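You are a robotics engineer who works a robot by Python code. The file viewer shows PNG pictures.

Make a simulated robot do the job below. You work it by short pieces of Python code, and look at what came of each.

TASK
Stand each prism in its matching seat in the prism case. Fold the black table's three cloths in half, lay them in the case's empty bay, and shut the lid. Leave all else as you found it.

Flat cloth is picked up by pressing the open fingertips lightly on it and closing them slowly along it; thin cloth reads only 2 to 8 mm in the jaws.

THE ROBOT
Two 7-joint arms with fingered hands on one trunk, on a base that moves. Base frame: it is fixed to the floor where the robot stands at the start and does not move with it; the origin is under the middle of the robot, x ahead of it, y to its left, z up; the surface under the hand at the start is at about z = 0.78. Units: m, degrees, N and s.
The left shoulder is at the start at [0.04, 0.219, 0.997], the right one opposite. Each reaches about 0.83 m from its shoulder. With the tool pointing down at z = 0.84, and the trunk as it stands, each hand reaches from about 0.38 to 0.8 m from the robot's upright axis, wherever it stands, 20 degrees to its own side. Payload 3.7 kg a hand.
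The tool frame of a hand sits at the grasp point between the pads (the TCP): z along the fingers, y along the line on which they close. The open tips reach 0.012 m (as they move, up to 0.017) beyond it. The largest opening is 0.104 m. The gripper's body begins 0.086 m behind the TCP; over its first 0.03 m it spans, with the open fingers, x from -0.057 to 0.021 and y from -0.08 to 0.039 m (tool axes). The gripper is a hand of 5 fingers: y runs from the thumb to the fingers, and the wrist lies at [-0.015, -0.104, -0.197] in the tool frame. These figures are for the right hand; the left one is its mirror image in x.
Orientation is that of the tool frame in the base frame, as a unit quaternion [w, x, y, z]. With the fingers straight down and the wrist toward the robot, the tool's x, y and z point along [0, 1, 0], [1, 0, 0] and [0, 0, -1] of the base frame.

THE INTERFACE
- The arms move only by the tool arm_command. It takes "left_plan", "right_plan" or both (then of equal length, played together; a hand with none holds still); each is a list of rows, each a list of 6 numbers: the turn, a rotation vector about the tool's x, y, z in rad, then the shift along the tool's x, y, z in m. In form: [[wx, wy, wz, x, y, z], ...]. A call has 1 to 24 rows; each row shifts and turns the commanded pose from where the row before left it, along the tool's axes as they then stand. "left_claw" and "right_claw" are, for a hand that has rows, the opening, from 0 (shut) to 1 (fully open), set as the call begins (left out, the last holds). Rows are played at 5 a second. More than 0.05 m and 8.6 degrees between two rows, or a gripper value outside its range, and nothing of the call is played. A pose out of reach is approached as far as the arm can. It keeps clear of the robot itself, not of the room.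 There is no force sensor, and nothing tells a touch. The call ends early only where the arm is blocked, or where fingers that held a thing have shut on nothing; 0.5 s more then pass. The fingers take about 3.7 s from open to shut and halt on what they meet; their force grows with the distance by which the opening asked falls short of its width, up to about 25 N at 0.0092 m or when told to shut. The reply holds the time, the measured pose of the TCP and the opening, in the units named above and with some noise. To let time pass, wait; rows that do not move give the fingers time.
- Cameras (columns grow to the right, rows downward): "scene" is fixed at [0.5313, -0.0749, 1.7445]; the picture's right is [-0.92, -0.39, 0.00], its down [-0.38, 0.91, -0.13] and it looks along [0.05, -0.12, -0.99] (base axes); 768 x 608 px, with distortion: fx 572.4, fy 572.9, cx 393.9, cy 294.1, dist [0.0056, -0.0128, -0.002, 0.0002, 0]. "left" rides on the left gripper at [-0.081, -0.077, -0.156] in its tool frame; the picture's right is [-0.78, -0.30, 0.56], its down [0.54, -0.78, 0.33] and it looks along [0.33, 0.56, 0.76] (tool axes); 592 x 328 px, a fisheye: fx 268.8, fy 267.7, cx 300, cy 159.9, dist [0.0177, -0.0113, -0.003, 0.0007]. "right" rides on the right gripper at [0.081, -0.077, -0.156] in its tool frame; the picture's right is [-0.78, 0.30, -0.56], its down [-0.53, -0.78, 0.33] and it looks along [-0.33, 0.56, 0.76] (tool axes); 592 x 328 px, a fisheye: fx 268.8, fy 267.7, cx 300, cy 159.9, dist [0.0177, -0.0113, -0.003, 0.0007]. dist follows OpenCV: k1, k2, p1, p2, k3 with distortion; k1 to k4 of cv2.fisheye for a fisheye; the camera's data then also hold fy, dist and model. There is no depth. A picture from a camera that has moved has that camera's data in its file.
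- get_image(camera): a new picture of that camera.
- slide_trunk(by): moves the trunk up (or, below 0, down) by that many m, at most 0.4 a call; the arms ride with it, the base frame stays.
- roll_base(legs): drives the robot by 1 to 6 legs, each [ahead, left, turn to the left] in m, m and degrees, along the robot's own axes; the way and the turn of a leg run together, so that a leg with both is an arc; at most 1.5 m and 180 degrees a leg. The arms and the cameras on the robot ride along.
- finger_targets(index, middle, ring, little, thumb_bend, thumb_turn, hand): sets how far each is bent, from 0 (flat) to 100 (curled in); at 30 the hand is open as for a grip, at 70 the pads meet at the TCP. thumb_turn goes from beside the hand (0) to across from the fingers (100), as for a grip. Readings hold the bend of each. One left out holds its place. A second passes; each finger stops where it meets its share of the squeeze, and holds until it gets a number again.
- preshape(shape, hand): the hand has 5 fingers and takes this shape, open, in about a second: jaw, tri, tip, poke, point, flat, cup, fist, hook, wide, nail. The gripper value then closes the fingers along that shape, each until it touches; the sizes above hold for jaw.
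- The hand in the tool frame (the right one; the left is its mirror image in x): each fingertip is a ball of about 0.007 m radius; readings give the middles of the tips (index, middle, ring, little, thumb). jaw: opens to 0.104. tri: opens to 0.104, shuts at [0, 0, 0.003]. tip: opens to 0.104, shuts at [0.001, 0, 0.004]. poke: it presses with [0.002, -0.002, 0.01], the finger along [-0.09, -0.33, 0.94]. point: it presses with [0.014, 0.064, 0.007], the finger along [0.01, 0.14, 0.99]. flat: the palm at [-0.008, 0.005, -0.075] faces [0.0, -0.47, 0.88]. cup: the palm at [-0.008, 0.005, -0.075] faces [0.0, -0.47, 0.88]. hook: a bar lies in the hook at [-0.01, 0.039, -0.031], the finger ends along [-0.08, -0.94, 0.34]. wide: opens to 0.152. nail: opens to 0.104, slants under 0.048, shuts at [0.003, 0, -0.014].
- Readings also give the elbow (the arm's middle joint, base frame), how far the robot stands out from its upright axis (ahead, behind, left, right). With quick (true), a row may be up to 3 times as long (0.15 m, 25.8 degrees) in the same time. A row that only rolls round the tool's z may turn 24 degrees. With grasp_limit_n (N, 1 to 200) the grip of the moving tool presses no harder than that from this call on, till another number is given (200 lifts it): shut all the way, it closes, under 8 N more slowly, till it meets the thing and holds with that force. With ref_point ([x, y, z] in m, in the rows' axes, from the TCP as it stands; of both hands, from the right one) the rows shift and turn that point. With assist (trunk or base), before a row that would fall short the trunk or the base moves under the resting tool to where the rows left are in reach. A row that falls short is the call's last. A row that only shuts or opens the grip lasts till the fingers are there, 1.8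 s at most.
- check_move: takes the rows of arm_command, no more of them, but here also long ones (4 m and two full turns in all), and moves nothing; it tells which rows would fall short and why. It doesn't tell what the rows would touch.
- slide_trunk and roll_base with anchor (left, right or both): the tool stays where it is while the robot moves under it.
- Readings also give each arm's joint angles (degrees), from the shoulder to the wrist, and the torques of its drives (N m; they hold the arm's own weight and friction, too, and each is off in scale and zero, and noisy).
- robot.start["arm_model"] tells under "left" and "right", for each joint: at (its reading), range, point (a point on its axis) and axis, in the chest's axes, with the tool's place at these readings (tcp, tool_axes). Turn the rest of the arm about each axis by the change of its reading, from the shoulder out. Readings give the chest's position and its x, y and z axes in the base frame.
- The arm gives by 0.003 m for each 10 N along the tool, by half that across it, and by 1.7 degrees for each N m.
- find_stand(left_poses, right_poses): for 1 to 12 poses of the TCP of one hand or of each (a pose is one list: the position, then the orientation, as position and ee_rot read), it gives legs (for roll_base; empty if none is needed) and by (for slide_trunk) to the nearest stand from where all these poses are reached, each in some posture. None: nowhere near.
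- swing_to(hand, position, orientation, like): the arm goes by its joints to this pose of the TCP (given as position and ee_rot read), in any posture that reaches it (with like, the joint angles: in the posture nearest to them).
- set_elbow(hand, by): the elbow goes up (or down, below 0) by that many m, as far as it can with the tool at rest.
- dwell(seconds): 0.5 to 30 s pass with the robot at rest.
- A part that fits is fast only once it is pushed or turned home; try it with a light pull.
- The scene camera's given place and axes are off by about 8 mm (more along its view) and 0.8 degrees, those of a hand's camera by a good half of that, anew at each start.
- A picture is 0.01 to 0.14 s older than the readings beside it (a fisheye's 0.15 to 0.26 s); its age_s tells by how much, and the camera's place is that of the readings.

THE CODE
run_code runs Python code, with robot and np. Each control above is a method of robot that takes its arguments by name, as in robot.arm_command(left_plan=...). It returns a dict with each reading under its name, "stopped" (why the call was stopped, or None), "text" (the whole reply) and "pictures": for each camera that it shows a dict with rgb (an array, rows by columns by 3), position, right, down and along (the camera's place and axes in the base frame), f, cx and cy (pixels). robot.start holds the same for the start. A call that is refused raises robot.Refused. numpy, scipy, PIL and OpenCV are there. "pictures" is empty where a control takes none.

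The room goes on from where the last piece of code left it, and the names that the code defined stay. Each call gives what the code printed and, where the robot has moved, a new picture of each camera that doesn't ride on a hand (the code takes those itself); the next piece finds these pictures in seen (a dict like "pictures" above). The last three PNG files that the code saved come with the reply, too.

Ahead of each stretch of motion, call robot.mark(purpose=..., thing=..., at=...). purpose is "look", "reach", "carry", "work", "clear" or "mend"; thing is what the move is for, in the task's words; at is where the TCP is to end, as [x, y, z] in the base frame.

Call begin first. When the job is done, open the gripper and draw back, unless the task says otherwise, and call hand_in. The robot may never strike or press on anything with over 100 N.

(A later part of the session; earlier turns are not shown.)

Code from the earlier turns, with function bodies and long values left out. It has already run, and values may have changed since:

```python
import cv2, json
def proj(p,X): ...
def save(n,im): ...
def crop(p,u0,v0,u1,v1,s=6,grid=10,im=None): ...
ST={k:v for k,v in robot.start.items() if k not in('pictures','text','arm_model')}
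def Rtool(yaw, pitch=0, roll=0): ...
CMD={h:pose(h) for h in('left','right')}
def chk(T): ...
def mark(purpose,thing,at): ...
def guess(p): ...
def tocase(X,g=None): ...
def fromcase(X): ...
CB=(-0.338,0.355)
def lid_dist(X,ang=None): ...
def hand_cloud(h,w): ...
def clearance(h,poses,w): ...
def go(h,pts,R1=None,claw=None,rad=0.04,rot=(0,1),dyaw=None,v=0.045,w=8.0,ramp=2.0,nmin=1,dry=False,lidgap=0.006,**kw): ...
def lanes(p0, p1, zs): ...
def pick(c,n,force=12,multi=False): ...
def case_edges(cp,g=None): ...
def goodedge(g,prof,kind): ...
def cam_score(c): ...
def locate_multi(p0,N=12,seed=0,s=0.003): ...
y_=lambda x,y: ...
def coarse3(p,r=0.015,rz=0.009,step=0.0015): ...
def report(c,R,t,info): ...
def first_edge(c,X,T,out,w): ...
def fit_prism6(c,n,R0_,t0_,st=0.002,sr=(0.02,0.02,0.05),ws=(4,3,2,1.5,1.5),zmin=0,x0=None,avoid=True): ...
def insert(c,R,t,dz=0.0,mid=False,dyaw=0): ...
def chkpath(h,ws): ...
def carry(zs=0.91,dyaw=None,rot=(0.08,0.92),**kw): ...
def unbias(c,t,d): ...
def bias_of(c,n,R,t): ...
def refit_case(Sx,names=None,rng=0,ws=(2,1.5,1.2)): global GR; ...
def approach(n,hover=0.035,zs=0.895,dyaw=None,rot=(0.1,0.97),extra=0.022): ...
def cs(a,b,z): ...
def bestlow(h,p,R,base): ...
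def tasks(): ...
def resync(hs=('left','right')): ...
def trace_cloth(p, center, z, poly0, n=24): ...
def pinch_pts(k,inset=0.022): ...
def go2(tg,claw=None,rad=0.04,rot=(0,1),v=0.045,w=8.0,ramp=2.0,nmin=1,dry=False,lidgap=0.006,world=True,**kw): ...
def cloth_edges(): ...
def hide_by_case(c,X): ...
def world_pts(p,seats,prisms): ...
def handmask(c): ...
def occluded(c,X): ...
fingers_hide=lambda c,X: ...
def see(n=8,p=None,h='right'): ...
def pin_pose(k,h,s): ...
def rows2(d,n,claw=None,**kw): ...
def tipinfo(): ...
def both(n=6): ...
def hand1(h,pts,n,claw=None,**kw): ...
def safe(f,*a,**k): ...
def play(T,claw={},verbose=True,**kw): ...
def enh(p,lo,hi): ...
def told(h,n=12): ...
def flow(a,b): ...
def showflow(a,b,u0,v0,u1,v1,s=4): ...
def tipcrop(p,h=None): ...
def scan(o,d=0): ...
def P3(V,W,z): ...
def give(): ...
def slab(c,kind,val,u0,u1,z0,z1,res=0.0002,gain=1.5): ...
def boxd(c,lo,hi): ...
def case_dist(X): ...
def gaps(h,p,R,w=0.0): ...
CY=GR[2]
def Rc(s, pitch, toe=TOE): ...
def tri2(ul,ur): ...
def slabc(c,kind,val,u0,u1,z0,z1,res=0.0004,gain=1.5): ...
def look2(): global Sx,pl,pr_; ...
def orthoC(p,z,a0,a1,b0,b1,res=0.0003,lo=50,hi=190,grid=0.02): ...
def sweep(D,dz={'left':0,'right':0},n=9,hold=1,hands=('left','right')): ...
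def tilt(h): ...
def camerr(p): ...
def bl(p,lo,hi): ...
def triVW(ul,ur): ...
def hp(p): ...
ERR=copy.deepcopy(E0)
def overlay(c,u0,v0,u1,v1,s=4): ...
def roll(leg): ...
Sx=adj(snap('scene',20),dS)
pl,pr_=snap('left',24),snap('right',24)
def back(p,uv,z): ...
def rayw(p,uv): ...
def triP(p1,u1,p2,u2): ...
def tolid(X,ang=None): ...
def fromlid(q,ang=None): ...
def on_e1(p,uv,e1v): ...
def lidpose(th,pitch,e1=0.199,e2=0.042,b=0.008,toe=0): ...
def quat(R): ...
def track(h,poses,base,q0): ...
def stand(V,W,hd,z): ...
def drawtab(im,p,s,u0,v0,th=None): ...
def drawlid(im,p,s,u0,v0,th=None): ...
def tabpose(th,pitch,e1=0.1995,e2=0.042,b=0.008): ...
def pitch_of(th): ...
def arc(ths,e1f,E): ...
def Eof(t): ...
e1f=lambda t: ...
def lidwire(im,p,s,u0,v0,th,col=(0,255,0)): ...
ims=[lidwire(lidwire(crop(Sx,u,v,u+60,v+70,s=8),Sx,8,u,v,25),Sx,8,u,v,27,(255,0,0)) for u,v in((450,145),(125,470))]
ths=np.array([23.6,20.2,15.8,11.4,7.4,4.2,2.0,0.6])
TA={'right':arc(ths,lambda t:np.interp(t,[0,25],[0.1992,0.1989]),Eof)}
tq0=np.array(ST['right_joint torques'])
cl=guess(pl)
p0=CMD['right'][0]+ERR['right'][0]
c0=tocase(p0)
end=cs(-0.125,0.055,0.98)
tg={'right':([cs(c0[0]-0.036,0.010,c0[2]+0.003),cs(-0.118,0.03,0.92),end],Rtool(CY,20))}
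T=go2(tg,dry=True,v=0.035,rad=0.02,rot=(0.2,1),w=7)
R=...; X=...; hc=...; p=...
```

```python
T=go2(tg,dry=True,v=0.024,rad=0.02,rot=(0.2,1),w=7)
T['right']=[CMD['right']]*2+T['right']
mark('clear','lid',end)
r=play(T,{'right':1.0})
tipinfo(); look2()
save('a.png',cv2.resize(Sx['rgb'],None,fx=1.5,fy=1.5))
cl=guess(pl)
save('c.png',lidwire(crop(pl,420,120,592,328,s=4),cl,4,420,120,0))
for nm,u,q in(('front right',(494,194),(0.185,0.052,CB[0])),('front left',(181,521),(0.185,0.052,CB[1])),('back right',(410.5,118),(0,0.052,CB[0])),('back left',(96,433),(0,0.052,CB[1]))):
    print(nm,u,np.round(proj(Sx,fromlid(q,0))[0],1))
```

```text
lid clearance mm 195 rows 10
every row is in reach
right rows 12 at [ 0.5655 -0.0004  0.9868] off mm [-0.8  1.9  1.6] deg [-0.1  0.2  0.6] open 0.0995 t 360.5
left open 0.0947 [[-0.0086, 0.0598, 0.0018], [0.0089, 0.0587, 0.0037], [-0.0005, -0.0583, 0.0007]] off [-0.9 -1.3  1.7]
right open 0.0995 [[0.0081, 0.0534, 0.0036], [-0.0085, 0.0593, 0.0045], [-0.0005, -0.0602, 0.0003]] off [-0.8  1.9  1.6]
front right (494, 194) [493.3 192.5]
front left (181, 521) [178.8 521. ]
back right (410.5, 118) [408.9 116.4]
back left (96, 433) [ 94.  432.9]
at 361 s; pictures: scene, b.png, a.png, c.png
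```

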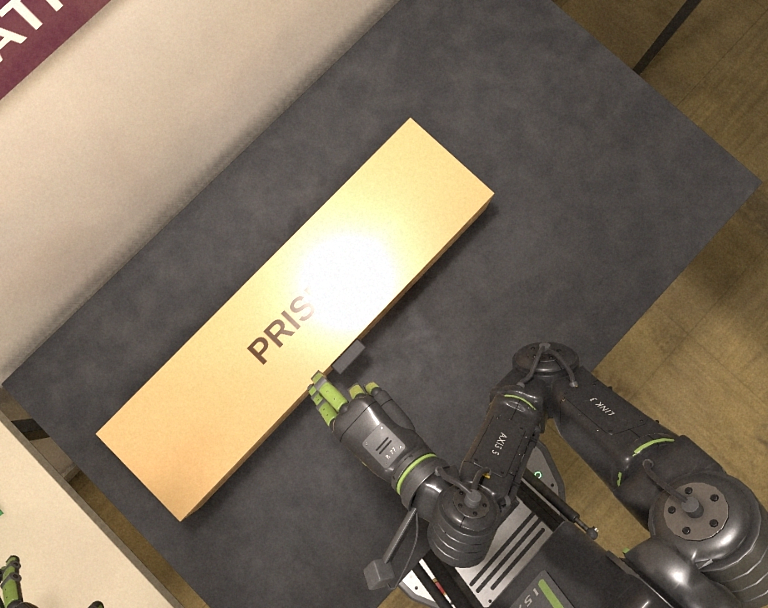

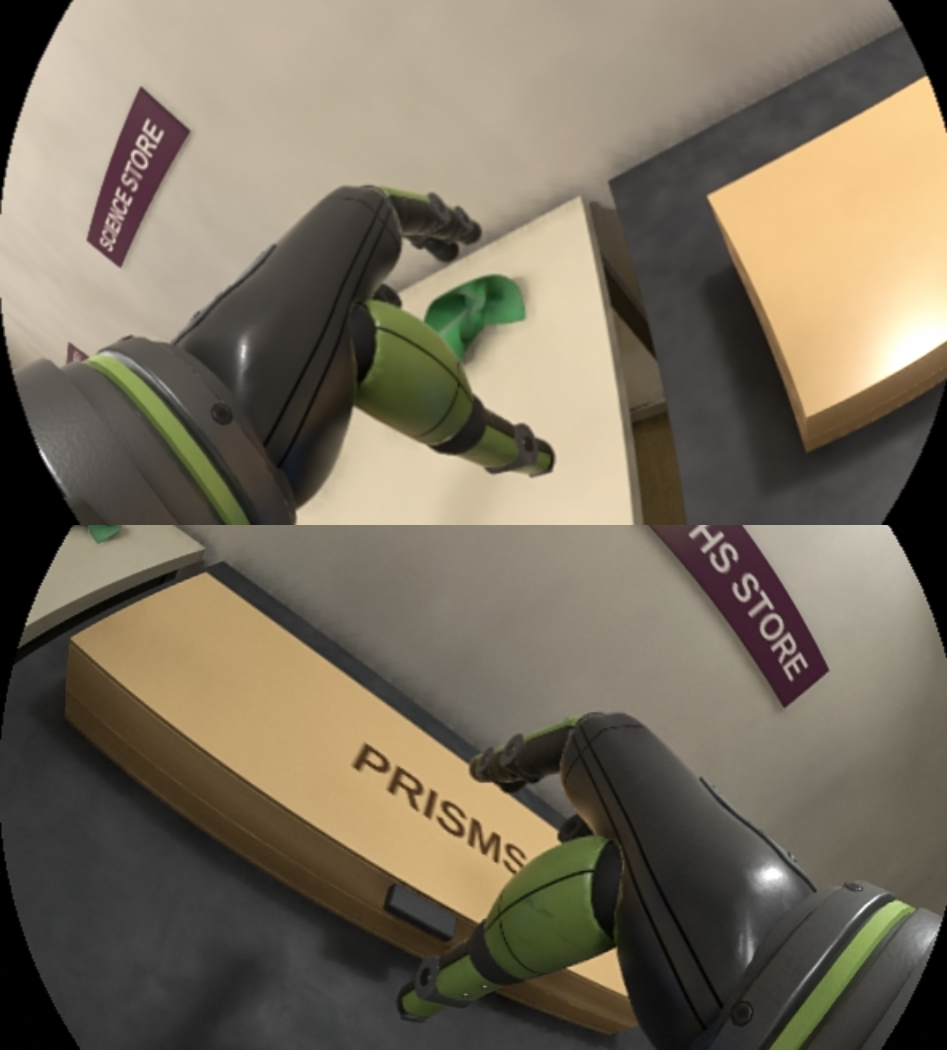

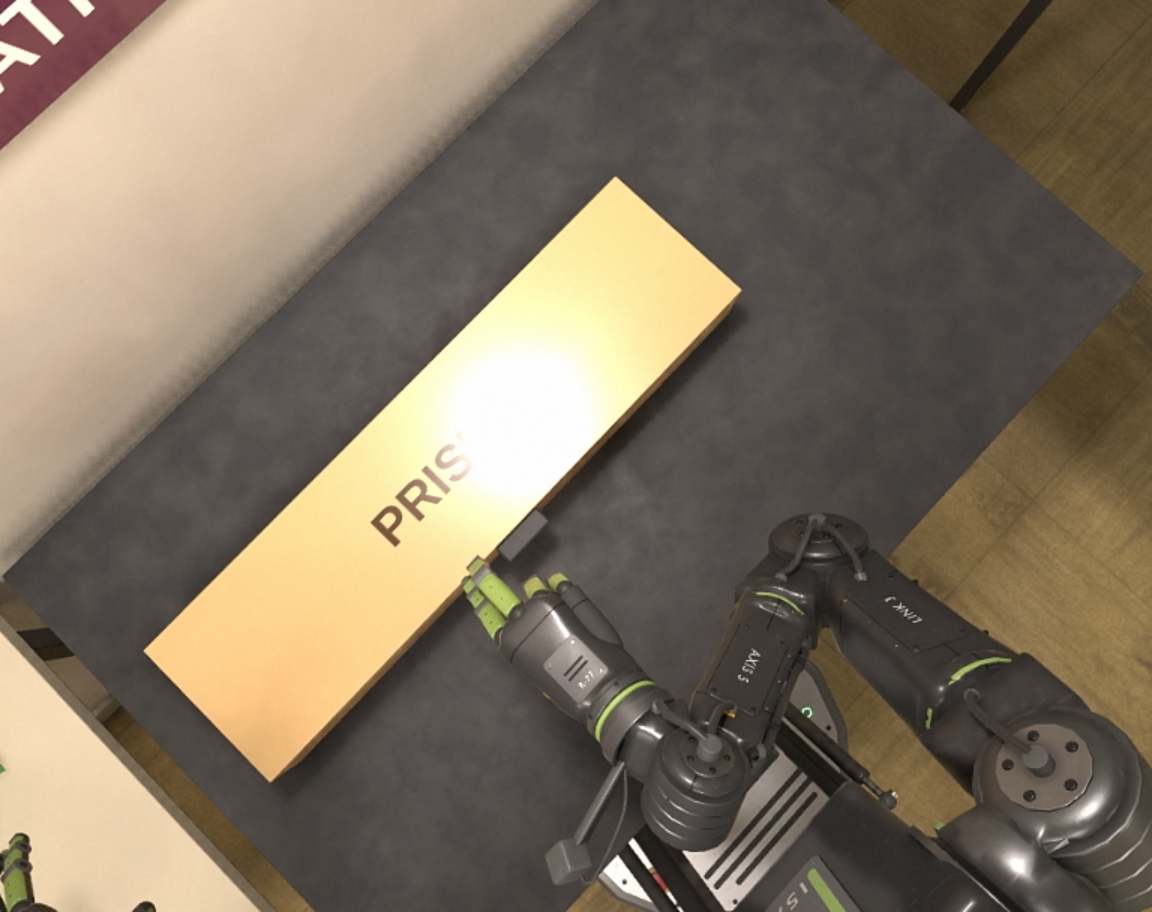

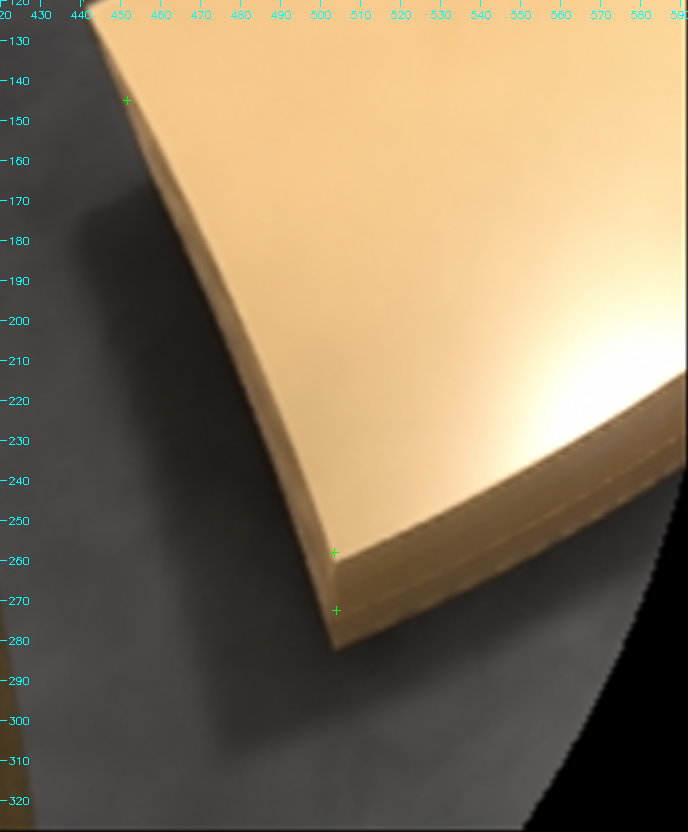

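Request:
hand_in()

```text
Handed in.
```

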